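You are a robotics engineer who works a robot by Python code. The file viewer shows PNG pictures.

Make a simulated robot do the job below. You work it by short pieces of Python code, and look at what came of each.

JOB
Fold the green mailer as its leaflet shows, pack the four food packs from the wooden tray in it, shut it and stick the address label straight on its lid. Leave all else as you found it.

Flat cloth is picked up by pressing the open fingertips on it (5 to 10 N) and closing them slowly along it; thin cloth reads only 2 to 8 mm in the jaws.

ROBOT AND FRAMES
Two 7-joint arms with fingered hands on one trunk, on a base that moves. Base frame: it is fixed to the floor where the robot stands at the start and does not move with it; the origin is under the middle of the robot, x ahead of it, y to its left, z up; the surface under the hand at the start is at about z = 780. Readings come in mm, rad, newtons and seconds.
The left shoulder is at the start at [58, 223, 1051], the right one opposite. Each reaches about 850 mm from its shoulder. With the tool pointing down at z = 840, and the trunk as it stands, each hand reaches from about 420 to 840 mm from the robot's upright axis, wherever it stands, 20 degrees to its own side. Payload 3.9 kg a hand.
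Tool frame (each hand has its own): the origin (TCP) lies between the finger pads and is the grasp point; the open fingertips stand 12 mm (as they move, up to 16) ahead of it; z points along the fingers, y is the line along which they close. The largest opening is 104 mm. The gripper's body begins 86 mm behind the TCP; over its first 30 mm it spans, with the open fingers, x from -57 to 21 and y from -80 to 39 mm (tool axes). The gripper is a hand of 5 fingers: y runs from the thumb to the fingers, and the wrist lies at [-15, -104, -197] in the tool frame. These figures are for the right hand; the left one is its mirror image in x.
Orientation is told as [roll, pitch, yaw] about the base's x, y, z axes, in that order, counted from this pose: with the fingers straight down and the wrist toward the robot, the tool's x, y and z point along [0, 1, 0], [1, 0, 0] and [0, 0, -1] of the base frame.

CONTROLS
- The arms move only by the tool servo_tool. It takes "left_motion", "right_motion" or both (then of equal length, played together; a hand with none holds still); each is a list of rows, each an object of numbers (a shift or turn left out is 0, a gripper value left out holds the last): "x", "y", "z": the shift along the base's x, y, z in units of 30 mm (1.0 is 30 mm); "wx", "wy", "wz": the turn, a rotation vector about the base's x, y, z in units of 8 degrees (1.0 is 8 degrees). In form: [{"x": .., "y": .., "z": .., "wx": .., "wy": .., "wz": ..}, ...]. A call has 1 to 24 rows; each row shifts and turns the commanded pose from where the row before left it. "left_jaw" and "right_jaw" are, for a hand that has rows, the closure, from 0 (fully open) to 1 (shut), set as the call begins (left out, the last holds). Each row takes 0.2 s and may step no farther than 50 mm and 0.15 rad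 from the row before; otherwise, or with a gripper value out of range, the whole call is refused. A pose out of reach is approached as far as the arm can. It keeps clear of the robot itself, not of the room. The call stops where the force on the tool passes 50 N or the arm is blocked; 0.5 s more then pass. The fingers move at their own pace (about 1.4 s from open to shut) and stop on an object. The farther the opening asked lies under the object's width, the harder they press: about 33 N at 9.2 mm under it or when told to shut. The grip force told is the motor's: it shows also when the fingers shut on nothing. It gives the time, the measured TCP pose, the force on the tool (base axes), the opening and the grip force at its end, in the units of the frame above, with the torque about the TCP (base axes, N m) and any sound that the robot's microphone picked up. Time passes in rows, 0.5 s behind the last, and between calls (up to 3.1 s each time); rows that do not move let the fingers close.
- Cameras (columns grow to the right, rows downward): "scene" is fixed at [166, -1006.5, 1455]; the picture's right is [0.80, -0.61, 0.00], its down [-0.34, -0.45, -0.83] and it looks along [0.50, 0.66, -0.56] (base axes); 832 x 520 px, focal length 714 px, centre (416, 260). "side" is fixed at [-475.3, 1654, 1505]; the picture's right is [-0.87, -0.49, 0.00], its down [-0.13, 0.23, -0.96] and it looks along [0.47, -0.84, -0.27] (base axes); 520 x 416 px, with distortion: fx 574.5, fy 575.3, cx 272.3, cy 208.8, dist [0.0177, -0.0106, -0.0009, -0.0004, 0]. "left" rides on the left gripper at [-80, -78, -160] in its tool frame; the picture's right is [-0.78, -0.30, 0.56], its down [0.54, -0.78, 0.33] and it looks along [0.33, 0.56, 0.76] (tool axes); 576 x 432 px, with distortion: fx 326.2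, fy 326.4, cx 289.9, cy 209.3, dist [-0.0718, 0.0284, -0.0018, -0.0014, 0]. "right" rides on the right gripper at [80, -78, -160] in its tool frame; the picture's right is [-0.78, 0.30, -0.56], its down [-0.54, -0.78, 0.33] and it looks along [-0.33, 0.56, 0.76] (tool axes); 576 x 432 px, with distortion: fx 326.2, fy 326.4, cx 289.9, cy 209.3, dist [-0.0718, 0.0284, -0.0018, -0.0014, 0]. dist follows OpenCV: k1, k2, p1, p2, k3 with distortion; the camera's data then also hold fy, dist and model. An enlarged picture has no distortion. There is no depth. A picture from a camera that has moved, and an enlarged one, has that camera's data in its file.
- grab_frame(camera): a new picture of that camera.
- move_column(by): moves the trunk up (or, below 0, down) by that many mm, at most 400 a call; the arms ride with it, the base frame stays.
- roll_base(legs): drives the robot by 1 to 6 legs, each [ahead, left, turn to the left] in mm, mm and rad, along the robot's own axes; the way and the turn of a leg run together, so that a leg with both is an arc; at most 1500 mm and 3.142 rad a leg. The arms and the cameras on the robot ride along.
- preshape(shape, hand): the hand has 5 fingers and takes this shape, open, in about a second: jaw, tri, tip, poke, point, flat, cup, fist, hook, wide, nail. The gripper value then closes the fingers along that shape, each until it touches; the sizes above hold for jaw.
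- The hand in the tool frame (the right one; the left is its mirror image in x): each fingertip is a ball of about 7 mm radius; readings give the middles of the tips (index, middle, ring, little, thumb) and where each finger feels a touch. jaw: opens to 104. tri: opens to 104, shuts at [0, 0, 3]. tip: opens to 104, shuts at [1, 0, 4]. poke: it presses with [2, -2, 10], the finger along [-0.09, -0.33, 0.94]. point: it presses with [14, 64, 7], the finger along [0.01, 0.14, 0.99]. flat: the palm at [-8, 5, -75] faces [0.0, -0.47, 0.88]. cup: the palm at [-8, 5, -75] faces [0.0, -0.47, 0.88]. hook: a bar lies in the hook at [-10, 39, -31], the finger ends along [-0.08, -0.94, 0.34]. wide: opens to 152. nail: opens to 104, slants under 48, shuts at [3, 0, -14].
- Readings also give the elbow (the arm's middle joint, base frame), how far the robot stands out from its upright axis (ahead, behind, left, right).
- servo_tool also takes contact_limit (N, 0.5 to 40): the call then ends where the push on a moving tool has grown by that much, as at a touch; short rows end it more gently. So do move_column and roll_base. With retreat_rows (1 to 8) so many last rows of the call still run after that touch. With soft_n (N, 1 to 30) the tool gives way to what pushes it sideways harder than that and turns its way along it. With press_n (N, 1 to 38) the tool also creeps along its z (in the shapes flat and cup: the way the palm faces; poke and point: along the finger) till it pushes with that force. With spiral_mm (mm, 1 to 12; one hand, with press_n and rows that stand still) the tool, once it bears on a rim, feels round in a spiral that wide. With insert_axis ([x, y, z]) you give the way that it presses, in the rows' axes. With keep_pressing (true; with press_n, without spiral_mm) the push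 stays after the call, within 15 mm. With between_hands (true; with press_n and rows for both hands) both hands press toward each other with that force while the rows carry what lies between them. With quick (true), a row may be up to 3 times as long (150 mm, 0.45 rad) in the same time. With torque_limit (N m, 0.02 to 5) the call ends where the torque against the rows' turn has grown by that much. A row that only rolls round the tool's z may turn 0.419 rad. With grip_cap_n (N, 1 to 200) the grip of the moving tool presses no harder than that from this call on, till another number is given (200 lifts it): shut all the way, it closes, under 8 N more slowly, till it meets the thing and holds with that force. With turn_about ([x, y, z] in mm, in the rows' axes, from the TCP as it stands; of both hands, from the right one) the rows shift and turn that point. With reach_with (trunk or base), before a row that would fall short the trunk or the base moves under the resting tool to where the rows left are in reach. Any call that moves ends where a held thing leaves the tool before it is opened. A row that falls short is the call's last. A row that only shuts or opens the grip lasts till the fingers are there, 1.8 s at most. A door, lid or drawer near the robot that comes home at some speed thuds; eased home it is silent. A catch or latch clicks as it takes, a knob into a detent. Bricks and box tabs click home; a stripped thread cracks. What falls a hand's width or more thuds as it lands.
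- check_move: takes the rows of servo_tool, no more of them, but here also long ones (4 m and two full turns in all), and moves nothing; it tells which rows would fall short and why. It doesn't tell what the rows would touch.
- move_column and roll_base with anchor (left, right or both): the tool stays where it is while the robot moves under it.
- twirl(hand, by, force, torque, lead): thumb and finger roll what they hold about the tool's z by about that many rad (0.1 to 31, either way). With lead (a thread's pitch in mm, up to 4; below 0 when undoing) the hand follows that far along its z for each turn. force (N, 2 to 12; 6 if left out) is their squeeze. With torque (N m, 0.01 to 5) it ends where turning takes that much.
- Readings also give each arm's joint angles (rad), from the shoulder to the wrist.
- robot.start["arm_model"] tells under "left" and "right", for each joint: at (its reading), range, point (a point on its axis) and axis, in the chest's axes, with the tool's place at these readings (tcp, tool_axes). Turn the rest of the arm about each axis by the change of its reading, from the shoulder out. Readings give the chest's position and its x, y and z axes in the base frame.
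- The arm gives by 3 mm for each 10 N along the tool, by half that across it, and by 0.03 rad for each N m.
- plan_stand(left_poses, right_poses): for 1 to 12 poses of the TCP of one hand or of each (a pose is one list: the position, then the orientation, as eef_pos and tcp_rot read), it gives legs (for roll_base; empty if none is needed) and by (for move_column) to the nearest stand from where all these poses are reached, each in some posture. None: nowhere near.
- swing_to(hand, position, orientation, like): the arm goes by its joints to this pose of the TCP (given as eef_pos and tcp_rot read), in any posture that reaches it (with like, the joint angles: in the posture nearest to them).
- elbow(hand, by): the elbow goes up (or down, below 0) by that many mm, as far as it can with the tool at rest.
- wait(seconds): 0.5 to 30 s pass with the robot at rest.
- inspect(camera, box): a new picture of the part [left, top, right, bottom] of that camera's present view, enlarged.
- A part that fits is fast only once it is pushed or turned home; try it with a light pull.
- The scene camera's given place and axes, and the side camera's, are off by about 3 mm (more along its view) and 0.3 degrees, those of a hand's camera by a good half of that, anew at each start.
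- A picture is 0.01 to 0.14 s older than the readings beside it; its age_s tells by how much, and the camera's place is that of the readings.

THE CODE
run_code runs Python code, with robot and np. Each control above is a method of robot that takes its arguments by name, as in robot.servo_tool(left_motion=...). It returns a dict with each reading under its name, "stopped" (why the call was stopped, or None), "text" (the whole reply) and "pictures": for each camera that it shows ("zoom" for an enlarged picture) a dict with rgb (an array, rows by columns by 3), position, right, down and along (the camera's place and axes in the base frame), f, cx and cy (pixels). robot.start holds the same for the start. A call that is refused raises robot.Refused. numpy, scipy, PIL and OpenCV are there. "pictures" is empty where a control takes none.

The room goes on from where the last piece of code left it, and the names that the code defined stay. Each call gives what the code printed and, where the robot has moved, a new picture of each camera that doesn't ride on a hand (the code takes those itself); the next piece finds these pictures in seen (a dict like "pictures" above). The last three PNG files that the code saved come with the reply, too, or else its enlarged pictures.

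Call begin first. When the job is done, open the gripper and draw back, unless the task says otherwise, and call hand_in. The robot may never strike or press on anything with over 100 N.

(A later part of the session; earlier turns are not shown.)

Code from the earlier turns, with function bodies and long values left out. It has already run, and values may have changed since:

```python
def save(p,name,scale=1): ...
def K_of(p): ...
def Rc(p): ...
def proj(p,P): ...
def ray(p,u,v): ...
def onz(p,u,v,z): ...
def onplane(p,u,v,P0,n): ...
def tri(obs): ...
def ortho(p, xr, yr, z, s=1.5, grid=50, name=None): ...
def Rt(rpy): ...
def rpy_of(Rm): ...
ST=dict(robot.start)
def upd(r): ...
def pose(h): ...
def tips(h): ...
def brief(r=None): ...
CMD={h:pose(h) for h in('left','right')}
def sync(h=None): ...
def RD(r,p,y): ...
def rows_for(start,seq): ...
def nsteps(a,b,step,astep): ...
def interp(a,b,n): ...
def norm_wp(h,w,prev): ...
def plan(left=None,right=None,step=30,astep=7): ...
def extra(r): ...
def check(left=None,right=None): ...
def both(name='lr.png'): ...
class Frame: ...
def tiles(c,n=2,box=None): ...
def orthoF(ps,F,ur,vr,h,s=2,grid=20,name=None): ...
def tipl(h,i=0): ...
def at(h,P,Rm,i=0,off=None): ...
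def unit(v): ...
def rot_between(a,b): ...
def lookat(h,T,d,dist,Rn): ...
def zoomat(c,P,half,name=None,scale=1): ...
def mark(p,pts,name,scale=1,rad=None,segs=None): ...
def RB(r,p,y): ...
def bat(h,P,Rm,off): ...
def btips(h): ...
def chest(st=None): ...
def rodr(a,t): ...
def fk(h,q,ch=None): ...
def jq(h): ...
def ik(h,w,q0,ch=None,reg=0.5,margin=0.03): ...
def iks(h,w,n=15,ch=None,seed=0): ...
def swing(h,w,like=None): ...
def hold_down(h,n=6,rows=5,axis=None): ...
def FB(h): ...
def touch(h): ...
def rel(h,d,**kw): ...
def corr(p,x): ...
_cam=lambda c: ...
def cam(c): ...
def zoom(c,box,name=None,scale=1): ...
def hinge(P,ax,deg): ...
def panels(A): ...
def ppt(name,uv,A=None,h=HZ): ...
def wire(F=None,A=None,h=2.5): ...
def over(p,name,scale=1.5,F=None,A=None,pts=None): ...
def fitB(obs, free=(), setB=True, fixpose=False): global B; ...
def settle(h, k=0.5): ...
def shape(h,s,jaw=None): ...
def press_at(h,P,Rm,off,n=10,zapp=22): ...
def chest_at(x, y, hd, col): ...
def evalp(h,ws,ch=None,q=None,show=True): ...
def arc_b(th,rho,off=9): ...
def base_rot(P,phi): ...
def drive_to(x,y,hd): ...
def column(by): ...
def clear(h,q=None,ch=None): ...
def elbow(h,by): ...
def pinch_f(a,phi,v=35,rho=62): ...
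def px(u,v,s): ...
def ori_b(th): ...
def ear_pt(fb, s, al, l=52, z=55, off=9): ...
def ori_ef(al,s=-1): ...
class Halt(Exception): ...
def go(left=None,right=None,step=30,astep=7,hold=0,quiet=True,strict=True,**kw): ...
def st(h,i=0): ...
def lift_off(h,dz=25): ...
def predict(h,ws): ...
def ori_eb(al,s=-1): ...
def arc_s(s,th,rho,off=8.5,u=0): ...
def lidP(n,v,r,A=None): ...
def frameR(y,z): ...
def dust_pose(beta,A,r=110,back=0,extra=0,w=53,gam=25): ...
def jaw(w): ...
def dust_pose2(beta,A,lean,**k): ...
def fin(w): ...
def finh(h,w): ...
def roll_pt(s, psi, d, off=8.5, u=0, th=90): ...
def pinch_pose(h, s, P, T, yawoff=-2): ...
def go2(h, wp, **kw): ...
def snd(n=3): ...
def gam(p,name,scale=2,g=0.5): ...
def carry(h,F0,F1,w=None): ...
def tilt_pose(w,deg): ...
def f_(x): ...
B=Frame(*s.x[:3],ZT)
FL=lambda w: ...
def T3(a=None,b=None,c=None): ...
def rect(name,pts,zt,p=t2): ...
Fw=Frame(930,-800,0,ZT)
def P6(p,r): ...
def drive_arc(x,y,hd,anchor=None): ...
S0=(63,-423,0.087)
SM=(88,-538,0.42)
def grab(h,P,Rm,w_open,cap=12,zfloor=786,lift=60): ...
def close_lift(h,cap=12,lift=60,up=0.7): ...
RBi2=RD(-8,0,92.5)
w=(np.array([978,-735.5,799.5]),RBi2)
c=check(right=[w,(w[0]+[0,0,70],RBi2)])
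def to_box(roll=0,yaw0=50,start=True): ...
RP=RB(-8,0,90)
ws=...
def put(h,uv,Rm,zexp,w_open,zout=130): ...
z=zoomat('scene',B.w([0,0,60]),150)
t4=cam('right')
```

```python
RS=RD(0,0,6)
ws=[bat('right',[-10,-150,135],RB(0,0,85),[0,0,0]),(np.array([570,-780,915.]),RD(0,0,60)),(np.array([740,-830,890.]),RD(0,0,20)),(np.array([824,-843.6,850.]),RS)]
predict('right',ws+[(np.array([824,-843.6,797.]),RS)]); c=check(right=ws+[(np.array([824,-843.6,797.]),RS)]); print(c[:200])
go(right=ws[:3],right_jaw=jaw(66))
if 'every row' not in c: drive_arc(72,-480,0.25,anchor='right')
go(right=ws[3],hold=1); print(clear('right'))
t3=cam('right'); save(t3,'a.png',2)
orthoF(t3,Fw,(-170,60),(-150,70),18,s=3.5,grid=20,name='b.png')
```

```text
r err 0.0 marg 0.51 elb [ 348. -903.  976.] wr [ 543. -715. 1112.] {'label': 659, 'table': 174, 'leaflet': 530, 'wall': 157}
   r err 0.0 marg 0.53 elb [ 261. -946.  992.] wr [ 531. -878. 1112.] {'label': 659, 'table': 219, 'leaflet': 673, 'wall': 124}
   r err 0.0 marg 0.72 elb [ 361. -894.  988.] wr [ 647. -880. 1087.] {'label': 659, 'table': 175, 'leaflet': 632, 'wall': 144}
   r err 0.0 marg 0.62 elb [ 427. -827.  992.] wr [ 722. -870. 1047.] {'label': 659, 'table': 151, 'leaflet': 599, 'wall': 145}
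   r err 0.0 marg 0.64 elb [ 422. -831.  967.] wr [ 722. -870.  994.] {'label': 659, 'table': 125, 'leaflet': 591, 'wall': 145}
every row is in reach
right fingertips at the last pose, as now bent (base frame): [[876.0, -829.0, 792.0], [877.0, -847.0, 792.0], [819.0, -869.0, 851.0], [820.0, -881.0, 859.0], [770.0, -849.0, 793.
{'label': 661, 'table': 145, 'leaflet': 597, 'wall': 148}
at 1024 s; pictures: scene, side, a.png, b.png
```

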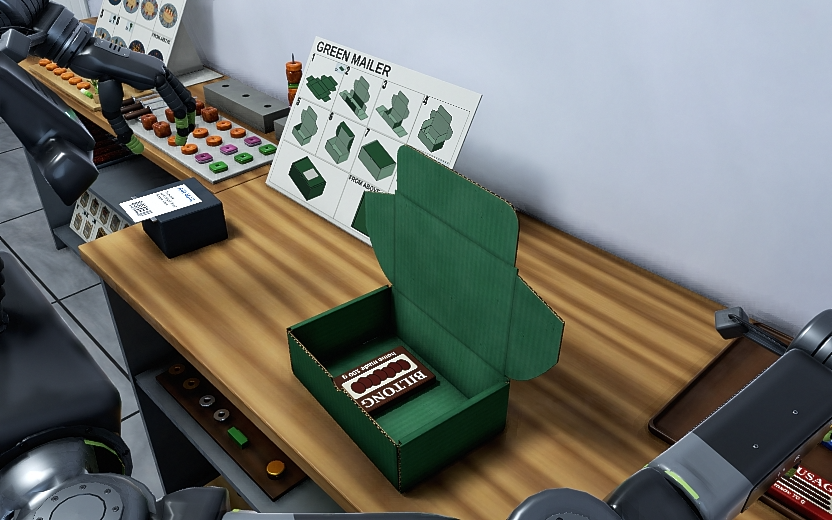

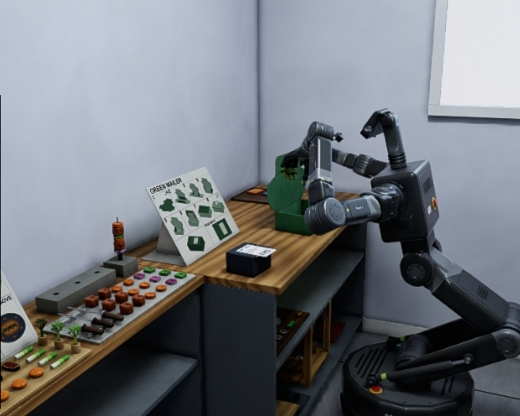

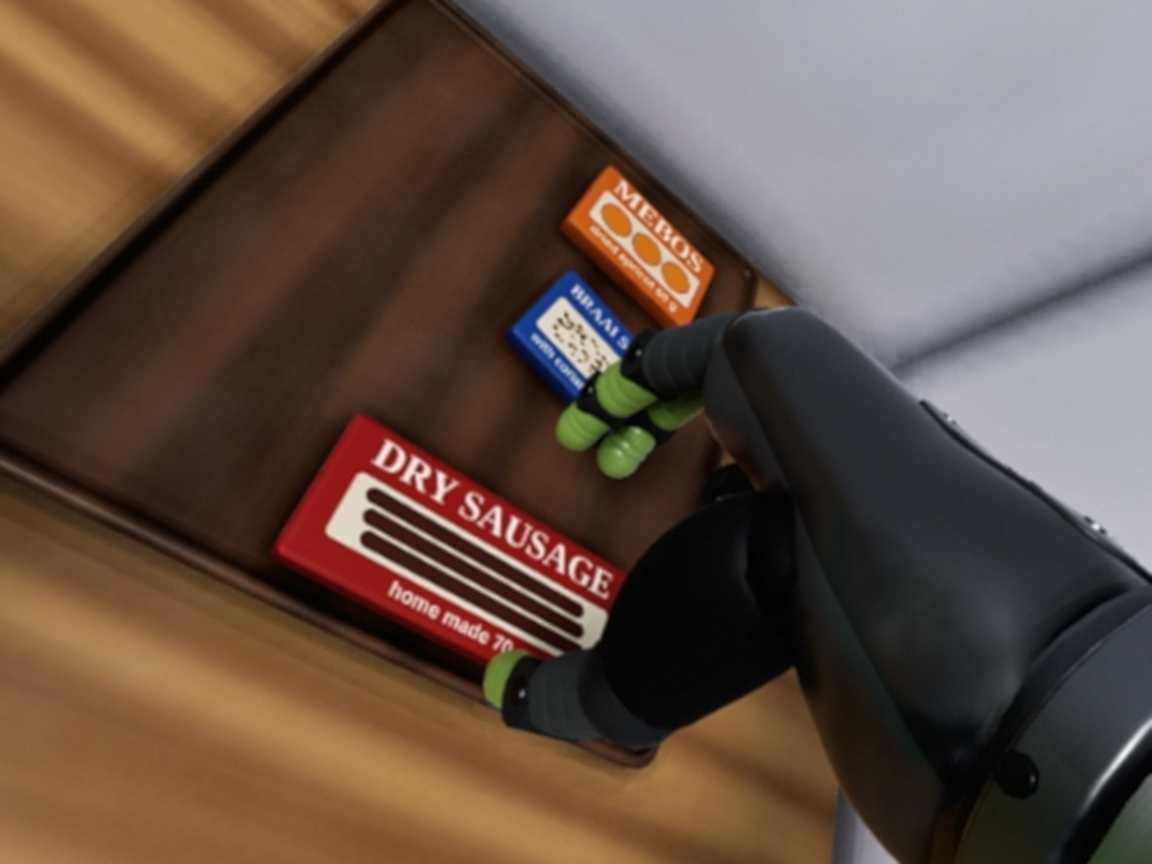

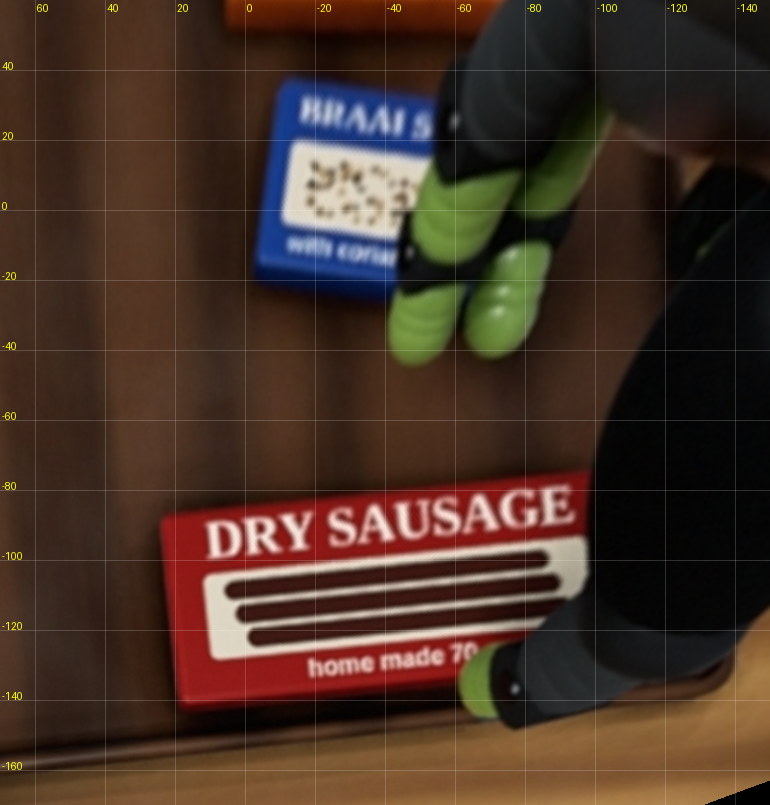

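```python
d6=np.array([np.cos(np.radians(6)),np.sin(np.radians(6))]); c0=np.array([823.5,-842.5])
P=c0+d6*6
grab('right',P,RS,70)
p=CMD['right'][0].copy()
r=go2('right',[(p+np.r_[d6*3,0.8],RS),(p+np.r_[d6*12,0.3],RS),(p+np.r_[d6*17,-1],RS)],step=2,contact_limit=5); print(tips('right')[[0,1,4]].round(1).tolist(),touch('right'),ST['right_wrist_force'])
t3=cam('right'); save(t3,'a.png',2)
orthoF(t3,Fw,(-170,60),(-150,70),18,s=3.5,grid=20,name='b.png')
```

```text
hover [ 829.7 -841.4  815.2] 70.1
STOP stopped in row 10 (right hand): the force on the tool changed by as much as was asked; the
down [[869.2, -828.1, 798.0], [871.5, -845.9, 798.2], [785.5, -846.7, 799.4]] [-, -, -, -, [0.2, -43.0, 10.6]] [0.4, 0.3, 1.5]
[[888.2, -825.1, 796.3], [890.5, -842.9, 796.5], [804.5, -843.7, 797.5]] [-, -, -, -, [0.0, -35.0, 2.2]] [-0.5, -0.2, -0.1]
at 1032 s; pictures: scene, side, a.png, b.png
```

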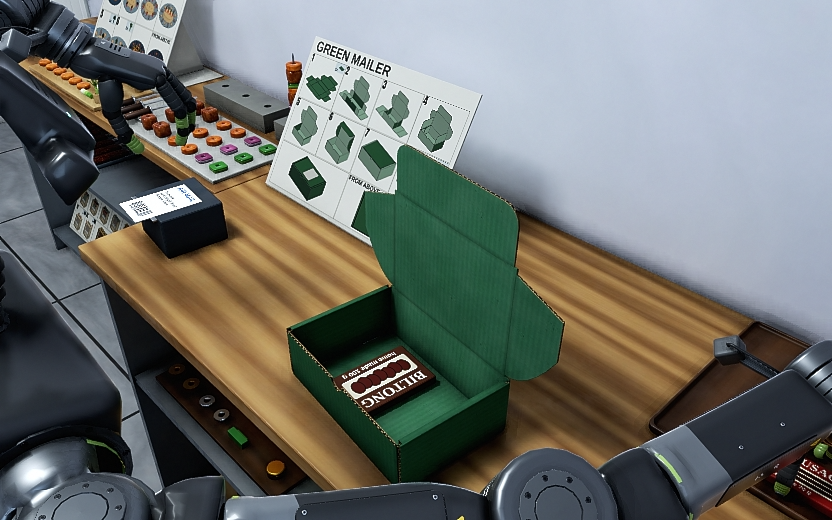

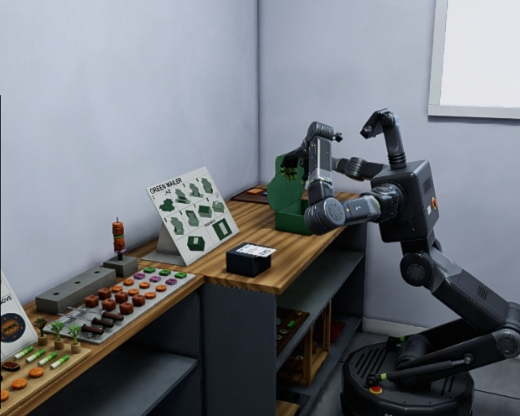

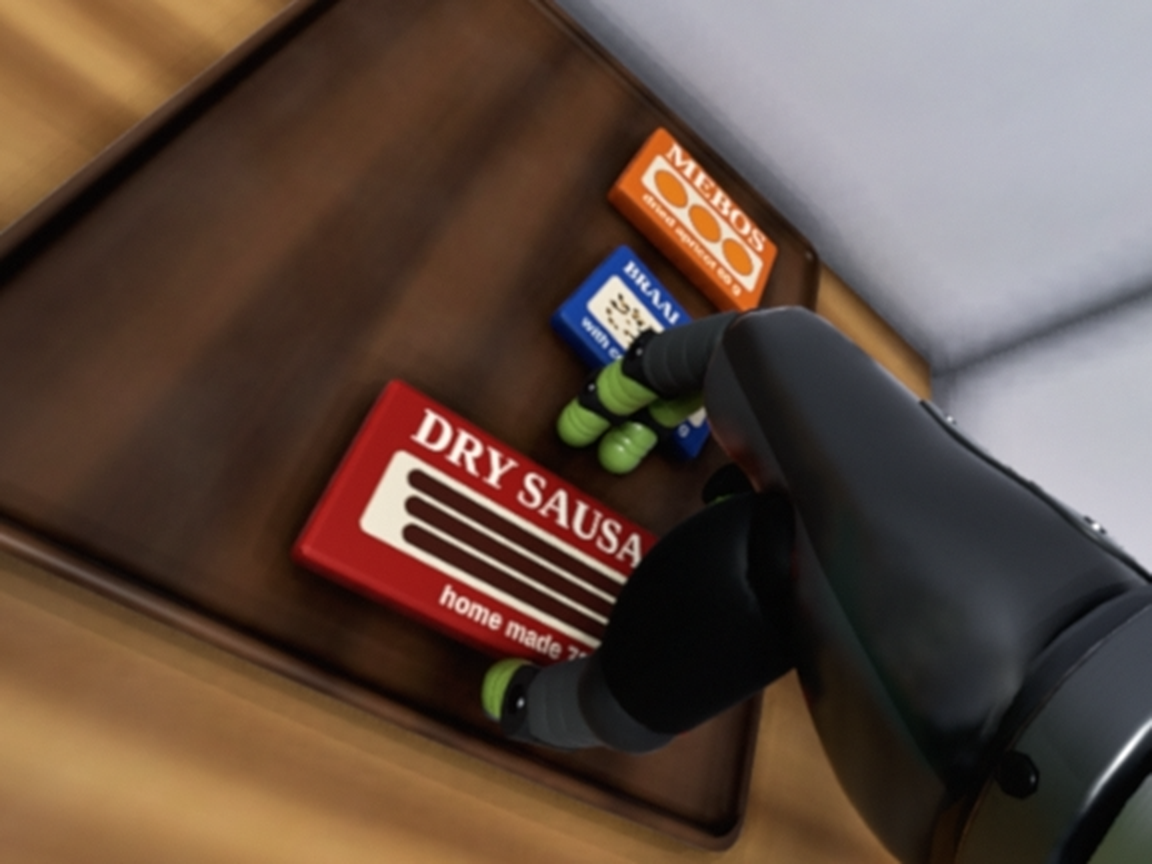

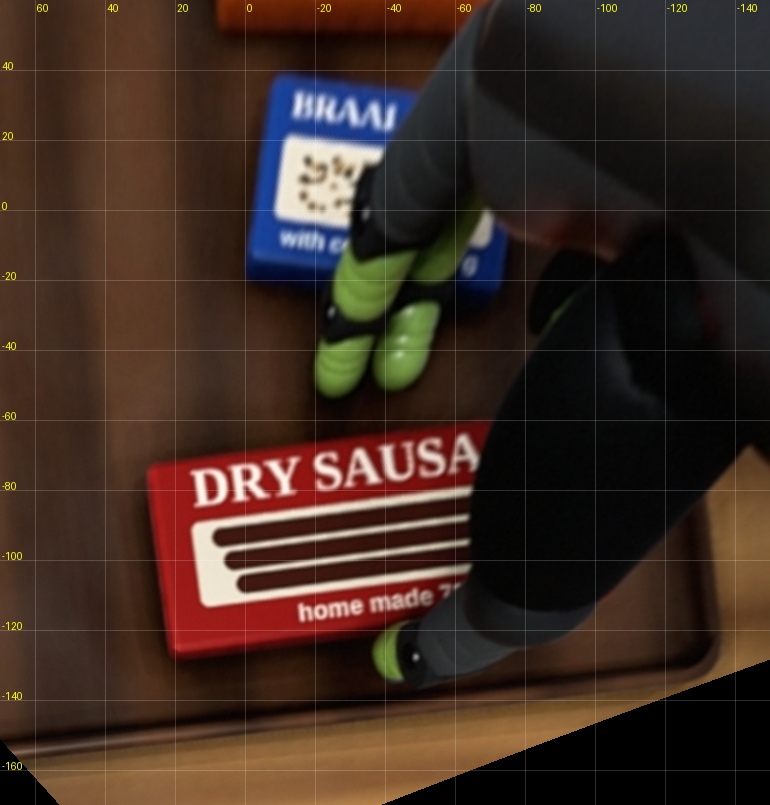

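```python
p=CMD['right'][0].copy(); RS=RD(0,0,7.5)
r=go2('right',[(p+[-3,2.5,0],RS),(p+[-3,2.5,-9],RS)],step=1.5,contact_limit=2); print(tips('right')[[0,1,4]].round(1).tolist(),touch('right'),pose('right')[0])
zg=pose('right')[0][2]
close_lift('right',12,60,up=0.3)
t4=cam('right'); save(t4,'b.png',2); z=zoomat('side',pose('right')[0],45); save(z,'a.png',2)
```

```text
STOP stopped in row 8 (right hand): the force on the tool changed by as much as was asked; the 
[[885.6, -822.5, 793.8], [888.2, -840.3, 794.0], [802.2, -842.7, 795.0]] [[13.8, 45.0, 12.2], [-12.2, 42.8, 11.8], -, -, -] [ 845.4 -837.3  798. ]
closed 48.8 12.2 [[8.7, 23.5, 4.4], [-9.0, 25.0, 3.3], -, -, [-0.1, -32.8, 3.7]] [-0.1, -0.4, 1.3]
lifted 48.8 [[8.5, 22.6, 4.4], [-9.3, 22.8, 4.0], -, -, [-0.3, -32.2, 2.9]] [-0.13, -0.02, -0.87]
at 1039 s; pictures: scene, side, b.png, a.png
```

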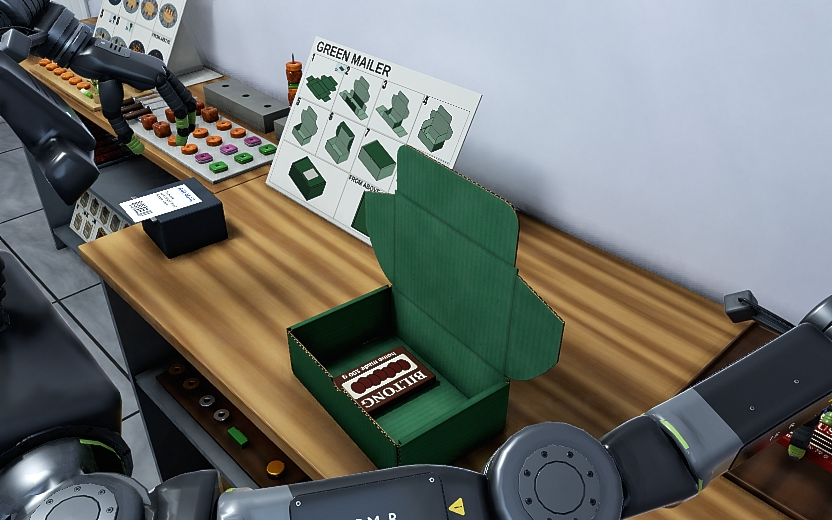

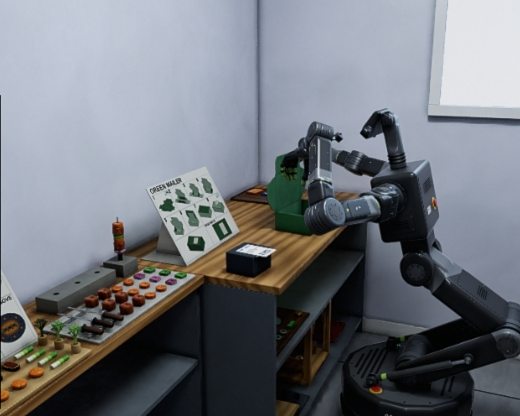

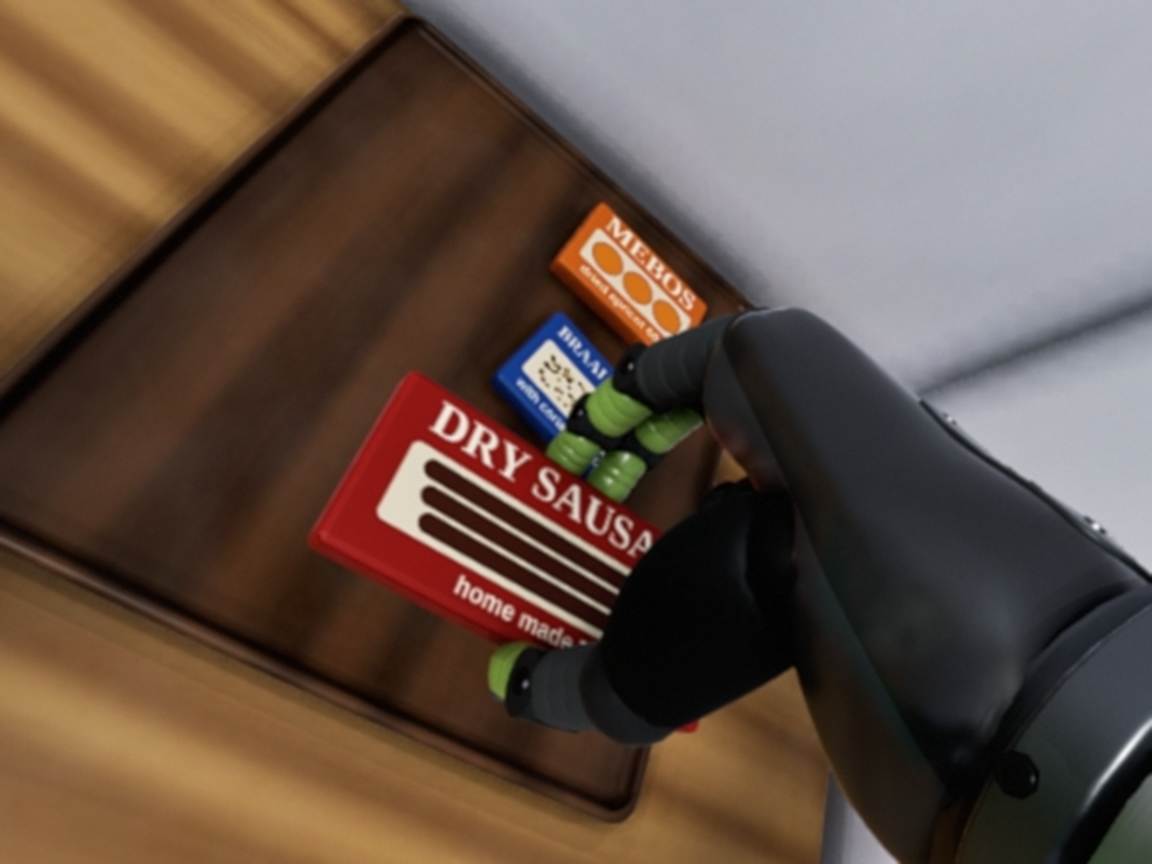

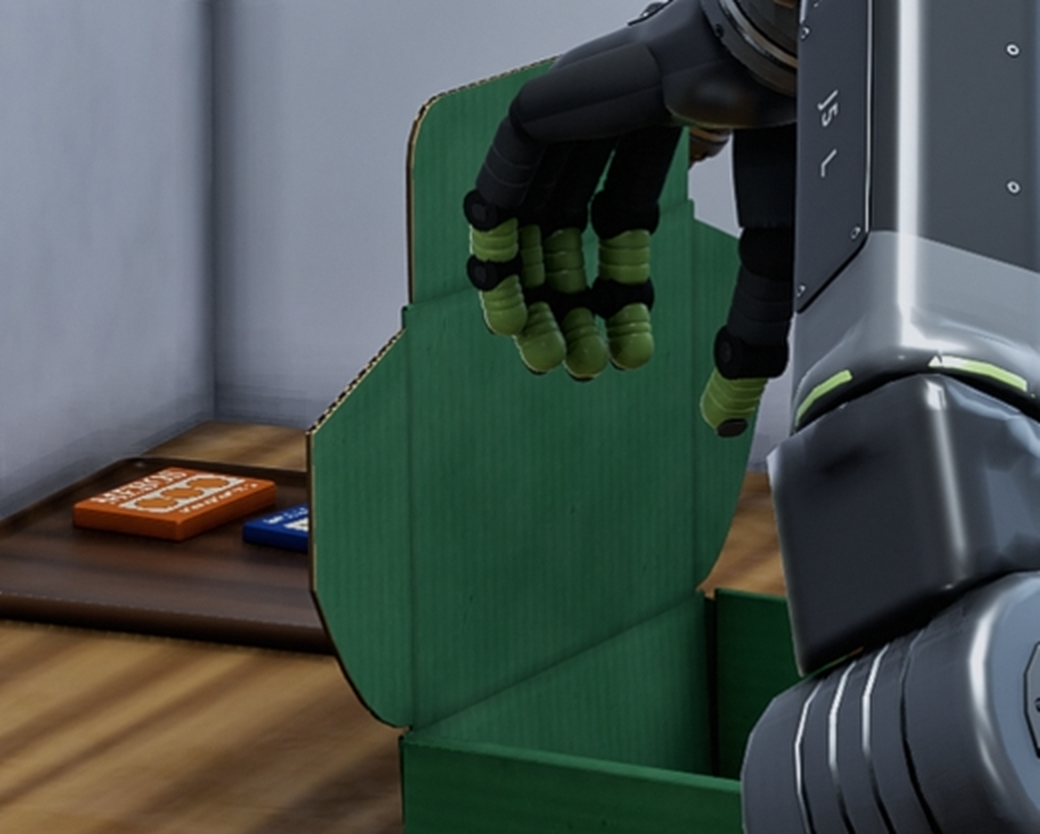

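```python
p,Rm=pose('right')
for q in ((412,371),(309,541),(698,728)):
    X=onz(t4,*px(*q,2),p[2]+0.5); print((Rm.T@(X-p)).round(1))
RP=RB(0,0,90)
ws=[(np.array([740,-830,900.]),RD(0,0,20)),(np.array([565,-780,915.]),RD(0,0,60)),bat('right',[-12,-150,135],RB(0,0,85),[0,0,0]),bat('right',[2,36,130],RP,[0,0,0])]
go(right=ws,step=25,hold=1); print(ST['right_width'],touch('right'))
elbow('right',60)
t4=cam('right'); over(t4,'b.png',2); z=zoomat('scene',B.w([0,0,80]),190); over(z,'a.png',1.5)
```

```text
[61.8 20.3 -0.8]
[ 62.5 -34.   -0.7]
[-64.8 -31.   -0.2]
48.8 [[9.1, 22.9, 4.0], [-9.3, 23.1, 3.9], -, -, [0.5, -33.4, 3.3]]
right elbow [442.2, -801.5, 1033.5] {'label': 552, 'table': 187, 'leaflet': 376, 'wall': 252} right_touch: [[9.5, 23.7, 3.9], [-9.2, 24.5, 4.5], -, -, [-0.1, -32.1, 3.2]]
at 1048 s; pictures: scene, side, b.png, a.png
```

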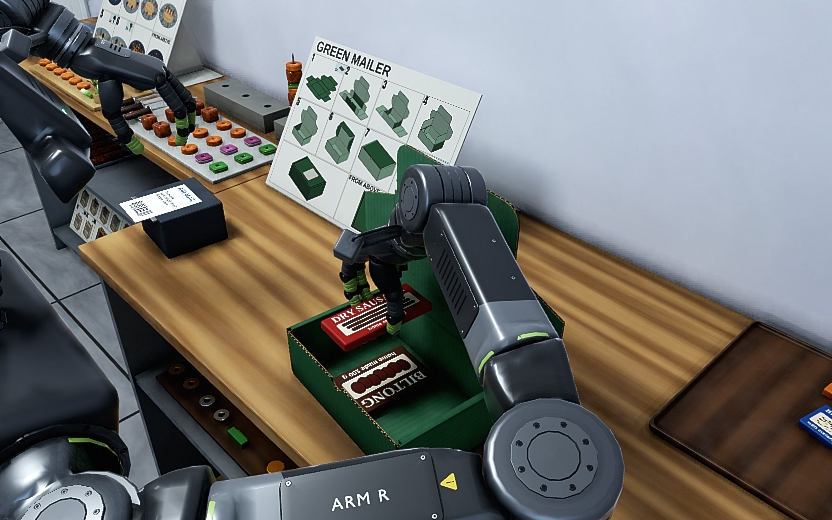

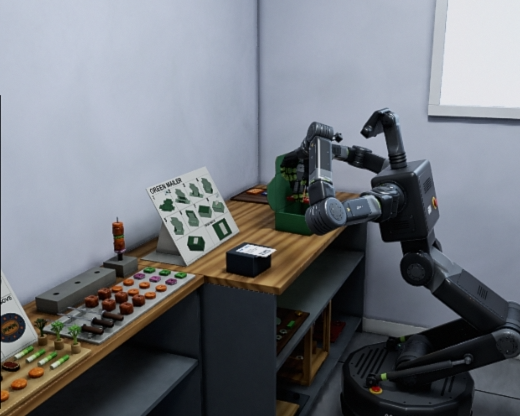

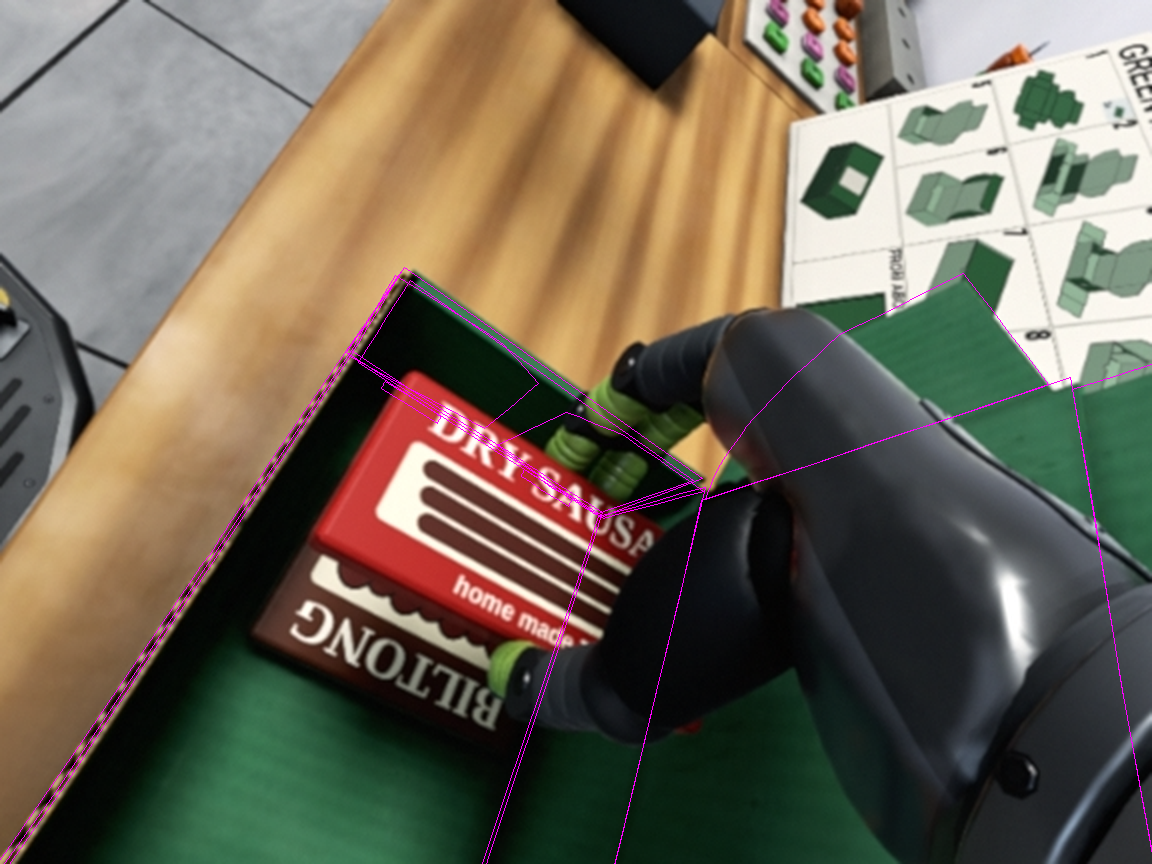

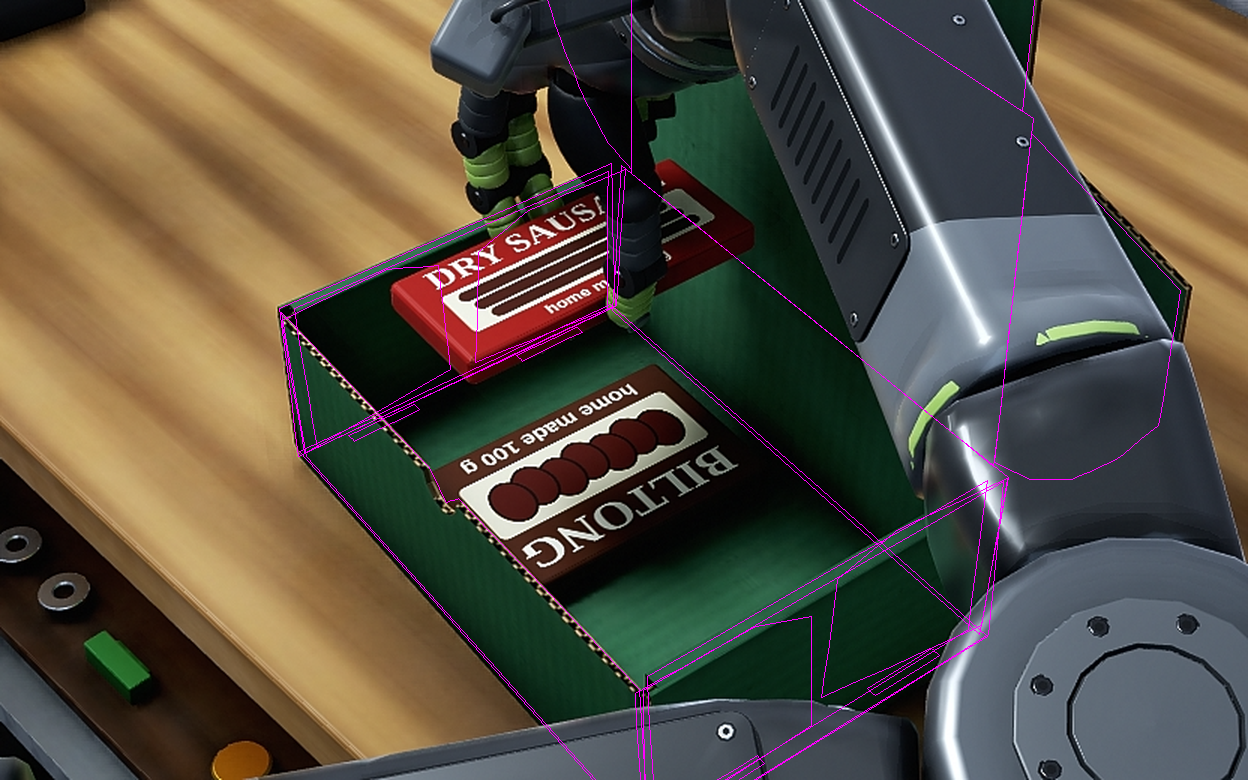

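```python
put('right',[5,37],RP,30,66)
z=zoomat('scene',B.w([0,0,60]),150); over(z,'a.png',1.5)
ws=[bat('right',[-10,-150,135],RB(0,0,85),[0,0,0]),(np.array([570,-780,915.]),RD(0,0,60)),(np.array([800,-840,900.]),RD(0,0,10))]
go(right=ws)
drive_arc(*SM,anchor='right')
RBr=RD(0,0,-7)
w=(np.array([935,-845,850.]),RBr); predict('right',[w,(np.array([941,-845,797.]),RBr)]); print(check(right=[w,(np.array([941,-845,797.]),RBr)])[:100])
go(right=w,hold=1); print(clear('right'))
t3=cam('right'); save(t3,'b.png',2)
orthoF(t3,Fw,(-60,160),(-130,70),17,s=3.5,grid=20,name='c.png')
```

```text
STOP stopped in row 9 (right hand): the force on the tool changed by as much as was asked; the 
down [ 3.9 37.4 28.9] [-0.3  0.   1.3] [[8.5, 24.8, 3.9], [-9.5, 24.0, 4.2], -, -, [0.1, -31.4, 2.9]]
open 66.0  [-0.   0.2  0.5]
base [90.3, -540.7, 0.413] None 
   R [ 800. -841.  898.] elb [432.5, -986.5, 1004.9] {'label': 713, 'table': 168, 'leaflet': 617, 'wall': 63}
   r err 0.0 marg 0.76 elb [ 531. -884. 1009.] wr [ 829. -847. 1047.] {'label': 713, 'table': 164, 'leaflet': 565, 'wall': 154}
   r err 0.0 marg 0.72 elb [ 534. -878.  989.] wr [ 835. -847.  994.] {'label': 713, 'table': 147, 'leaflet': 561, 'wall': 154}
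every row is in reach
right fingertips at the last pose, as now bent (base frame): [[981.0, -840.0, 
{'label': 712, 'table': 160, 'leaflet': 563, 'wall': 152}
at 1071 s; pictures: scene, side, a.png, b.png, c.png
```

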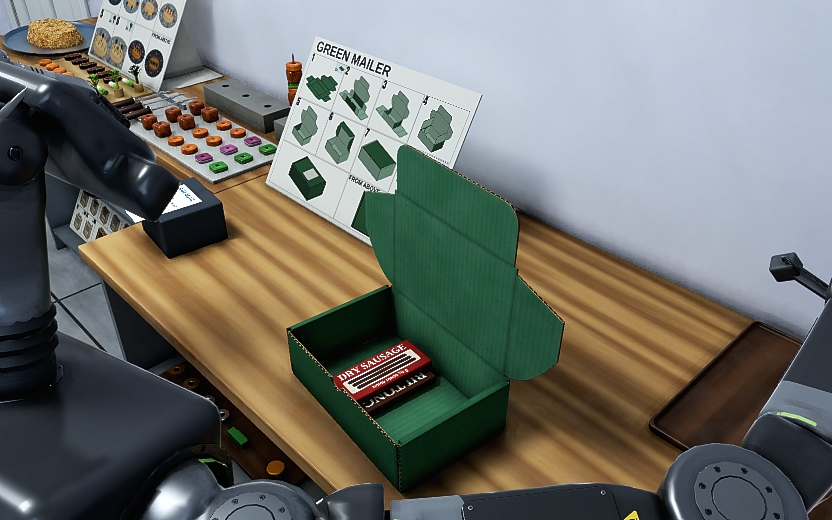

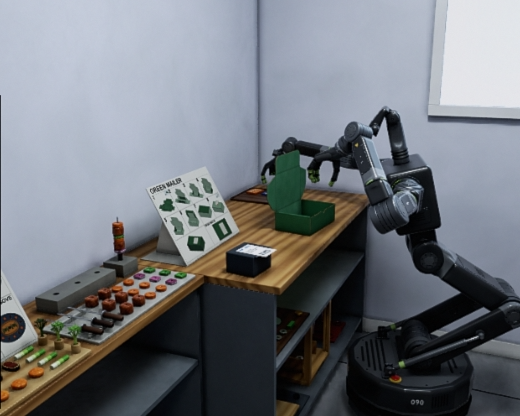

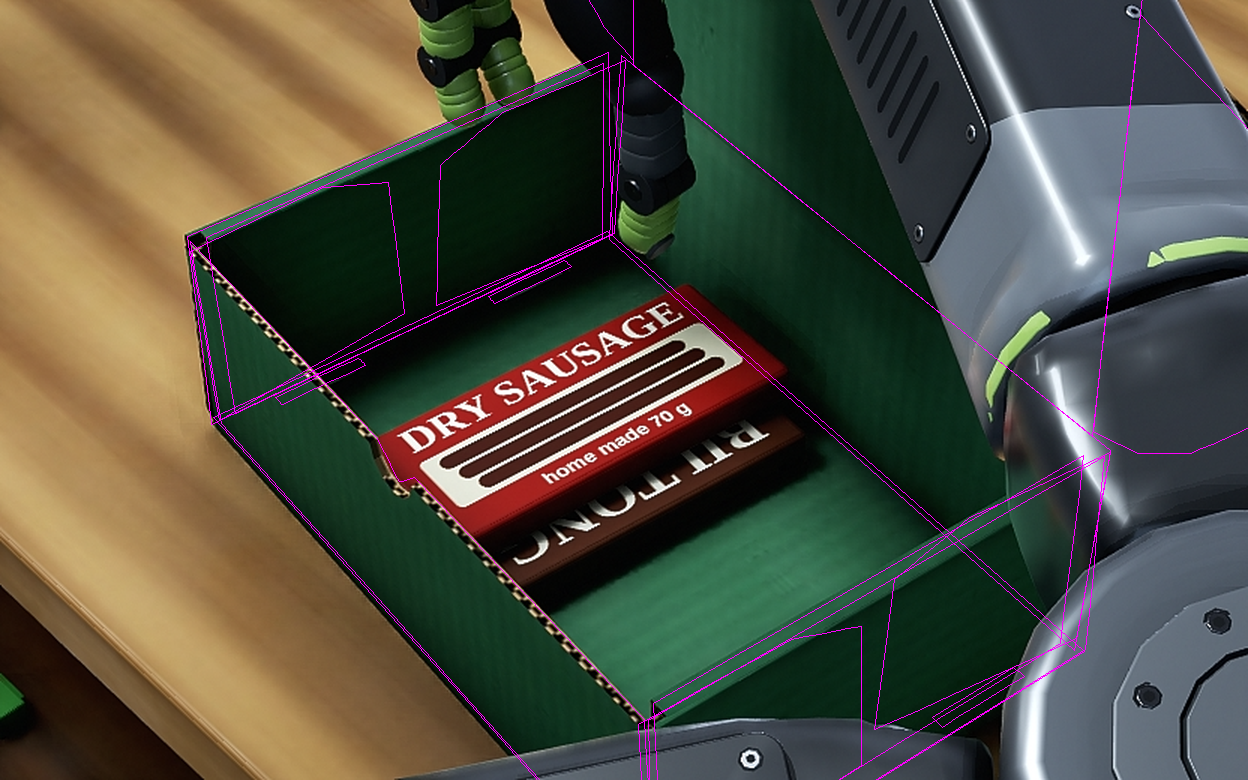

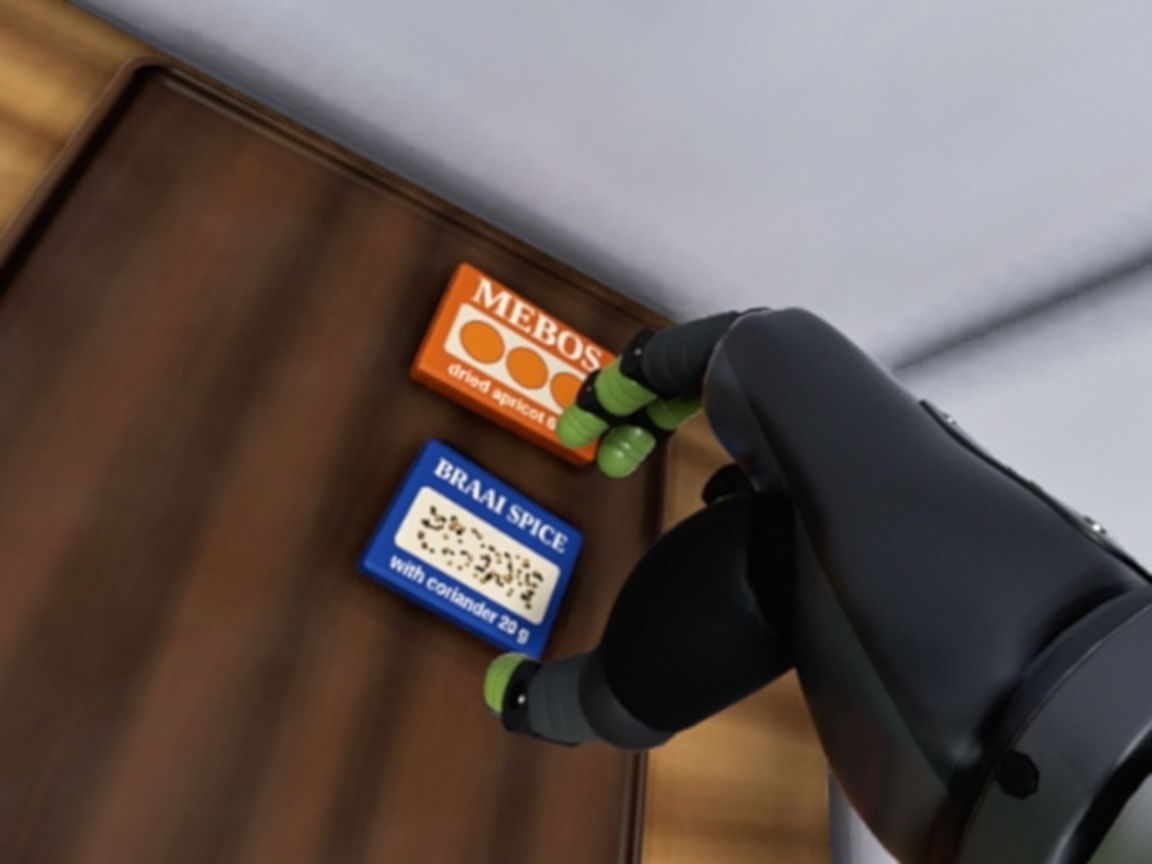

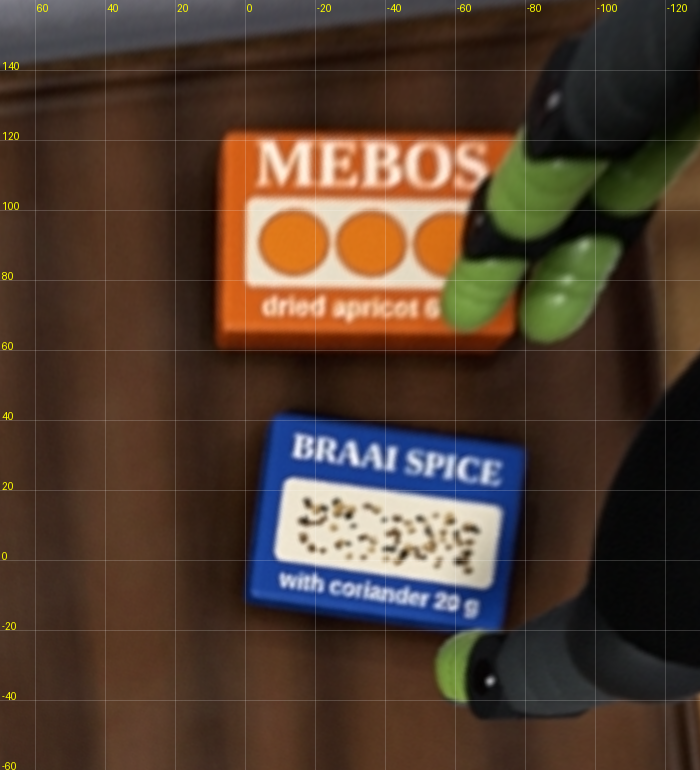

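```python
RBr=RD(0,0,-7.5); dB=np.array([np.cos(np.radians(-7.5)),np.sin(np.radians(-7.5))])
grab('right',[939,-842],RBr,64)
p=CMD['right'][0].copy()
r=go2('right',(p+np.r_[-dB*7,0.5],RBr),step=2,contact_limit=5); print(tips('right')[[0,1,4]].round(1).tolist(),touch('right'))
p=CMD['right'][0].copy()
r=go2('right',(p+[0,0,-8],RBr),step=1.5,contact_limit=2); print(tips('right')[[0,1,4]].round(1).tolist(),touch('right'),pose('right')[0])
t3=cam('right'); save(t3,'a.png',2)
close_lift('right',9,50,up=0)
t4=cam('right'); save(t4,'b.png',2)
```

```text
hover [ 939.5 -842.   816.7] 63.9
STOP stopped in row 12 (right hand): the force on the tool changed by as much as was asked; the
down [[978.6, -835.3, 793.4], [976.3, -853.4, 792.8], [898.6, -834.6, 794.9]] [-, [-12.0, 39.0, 11.5], -, -, -] [-0.2, -0.2, 1.5]
[[974.1, -835.7, 794.5], [971.9, -853.4, 793.8], [894.1, -834.3, 795.8]] 
STOP stopped in row 4 (right hand): the force on the tool changed by as much as was asked; the 
[[973.7, -836.0, 794.5], [971.5, -854.3, 793.8], [893.7, -834.5, 795.6]] [-, [-12.4, 39.5, 12.0], -, -, -] [ 933.5 -839.9  798.2]
closed 50.3 9.2 [[9.1, 28.2, 3.9], [-9.7, 28.5, 5.9], -, -, [0.0, -27.7, 3.2]] [0.1, -0.3, 1.4]
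lifted 49.6 [[10.1, 27.8, 4.1], [-8.8, 27.8, 4.3], -, -, [0.1, -26.8, 3.2]] [-0.11, -0.13, -0.17]
at 1084 s; pictures: scene, side, a.png, b.png
```

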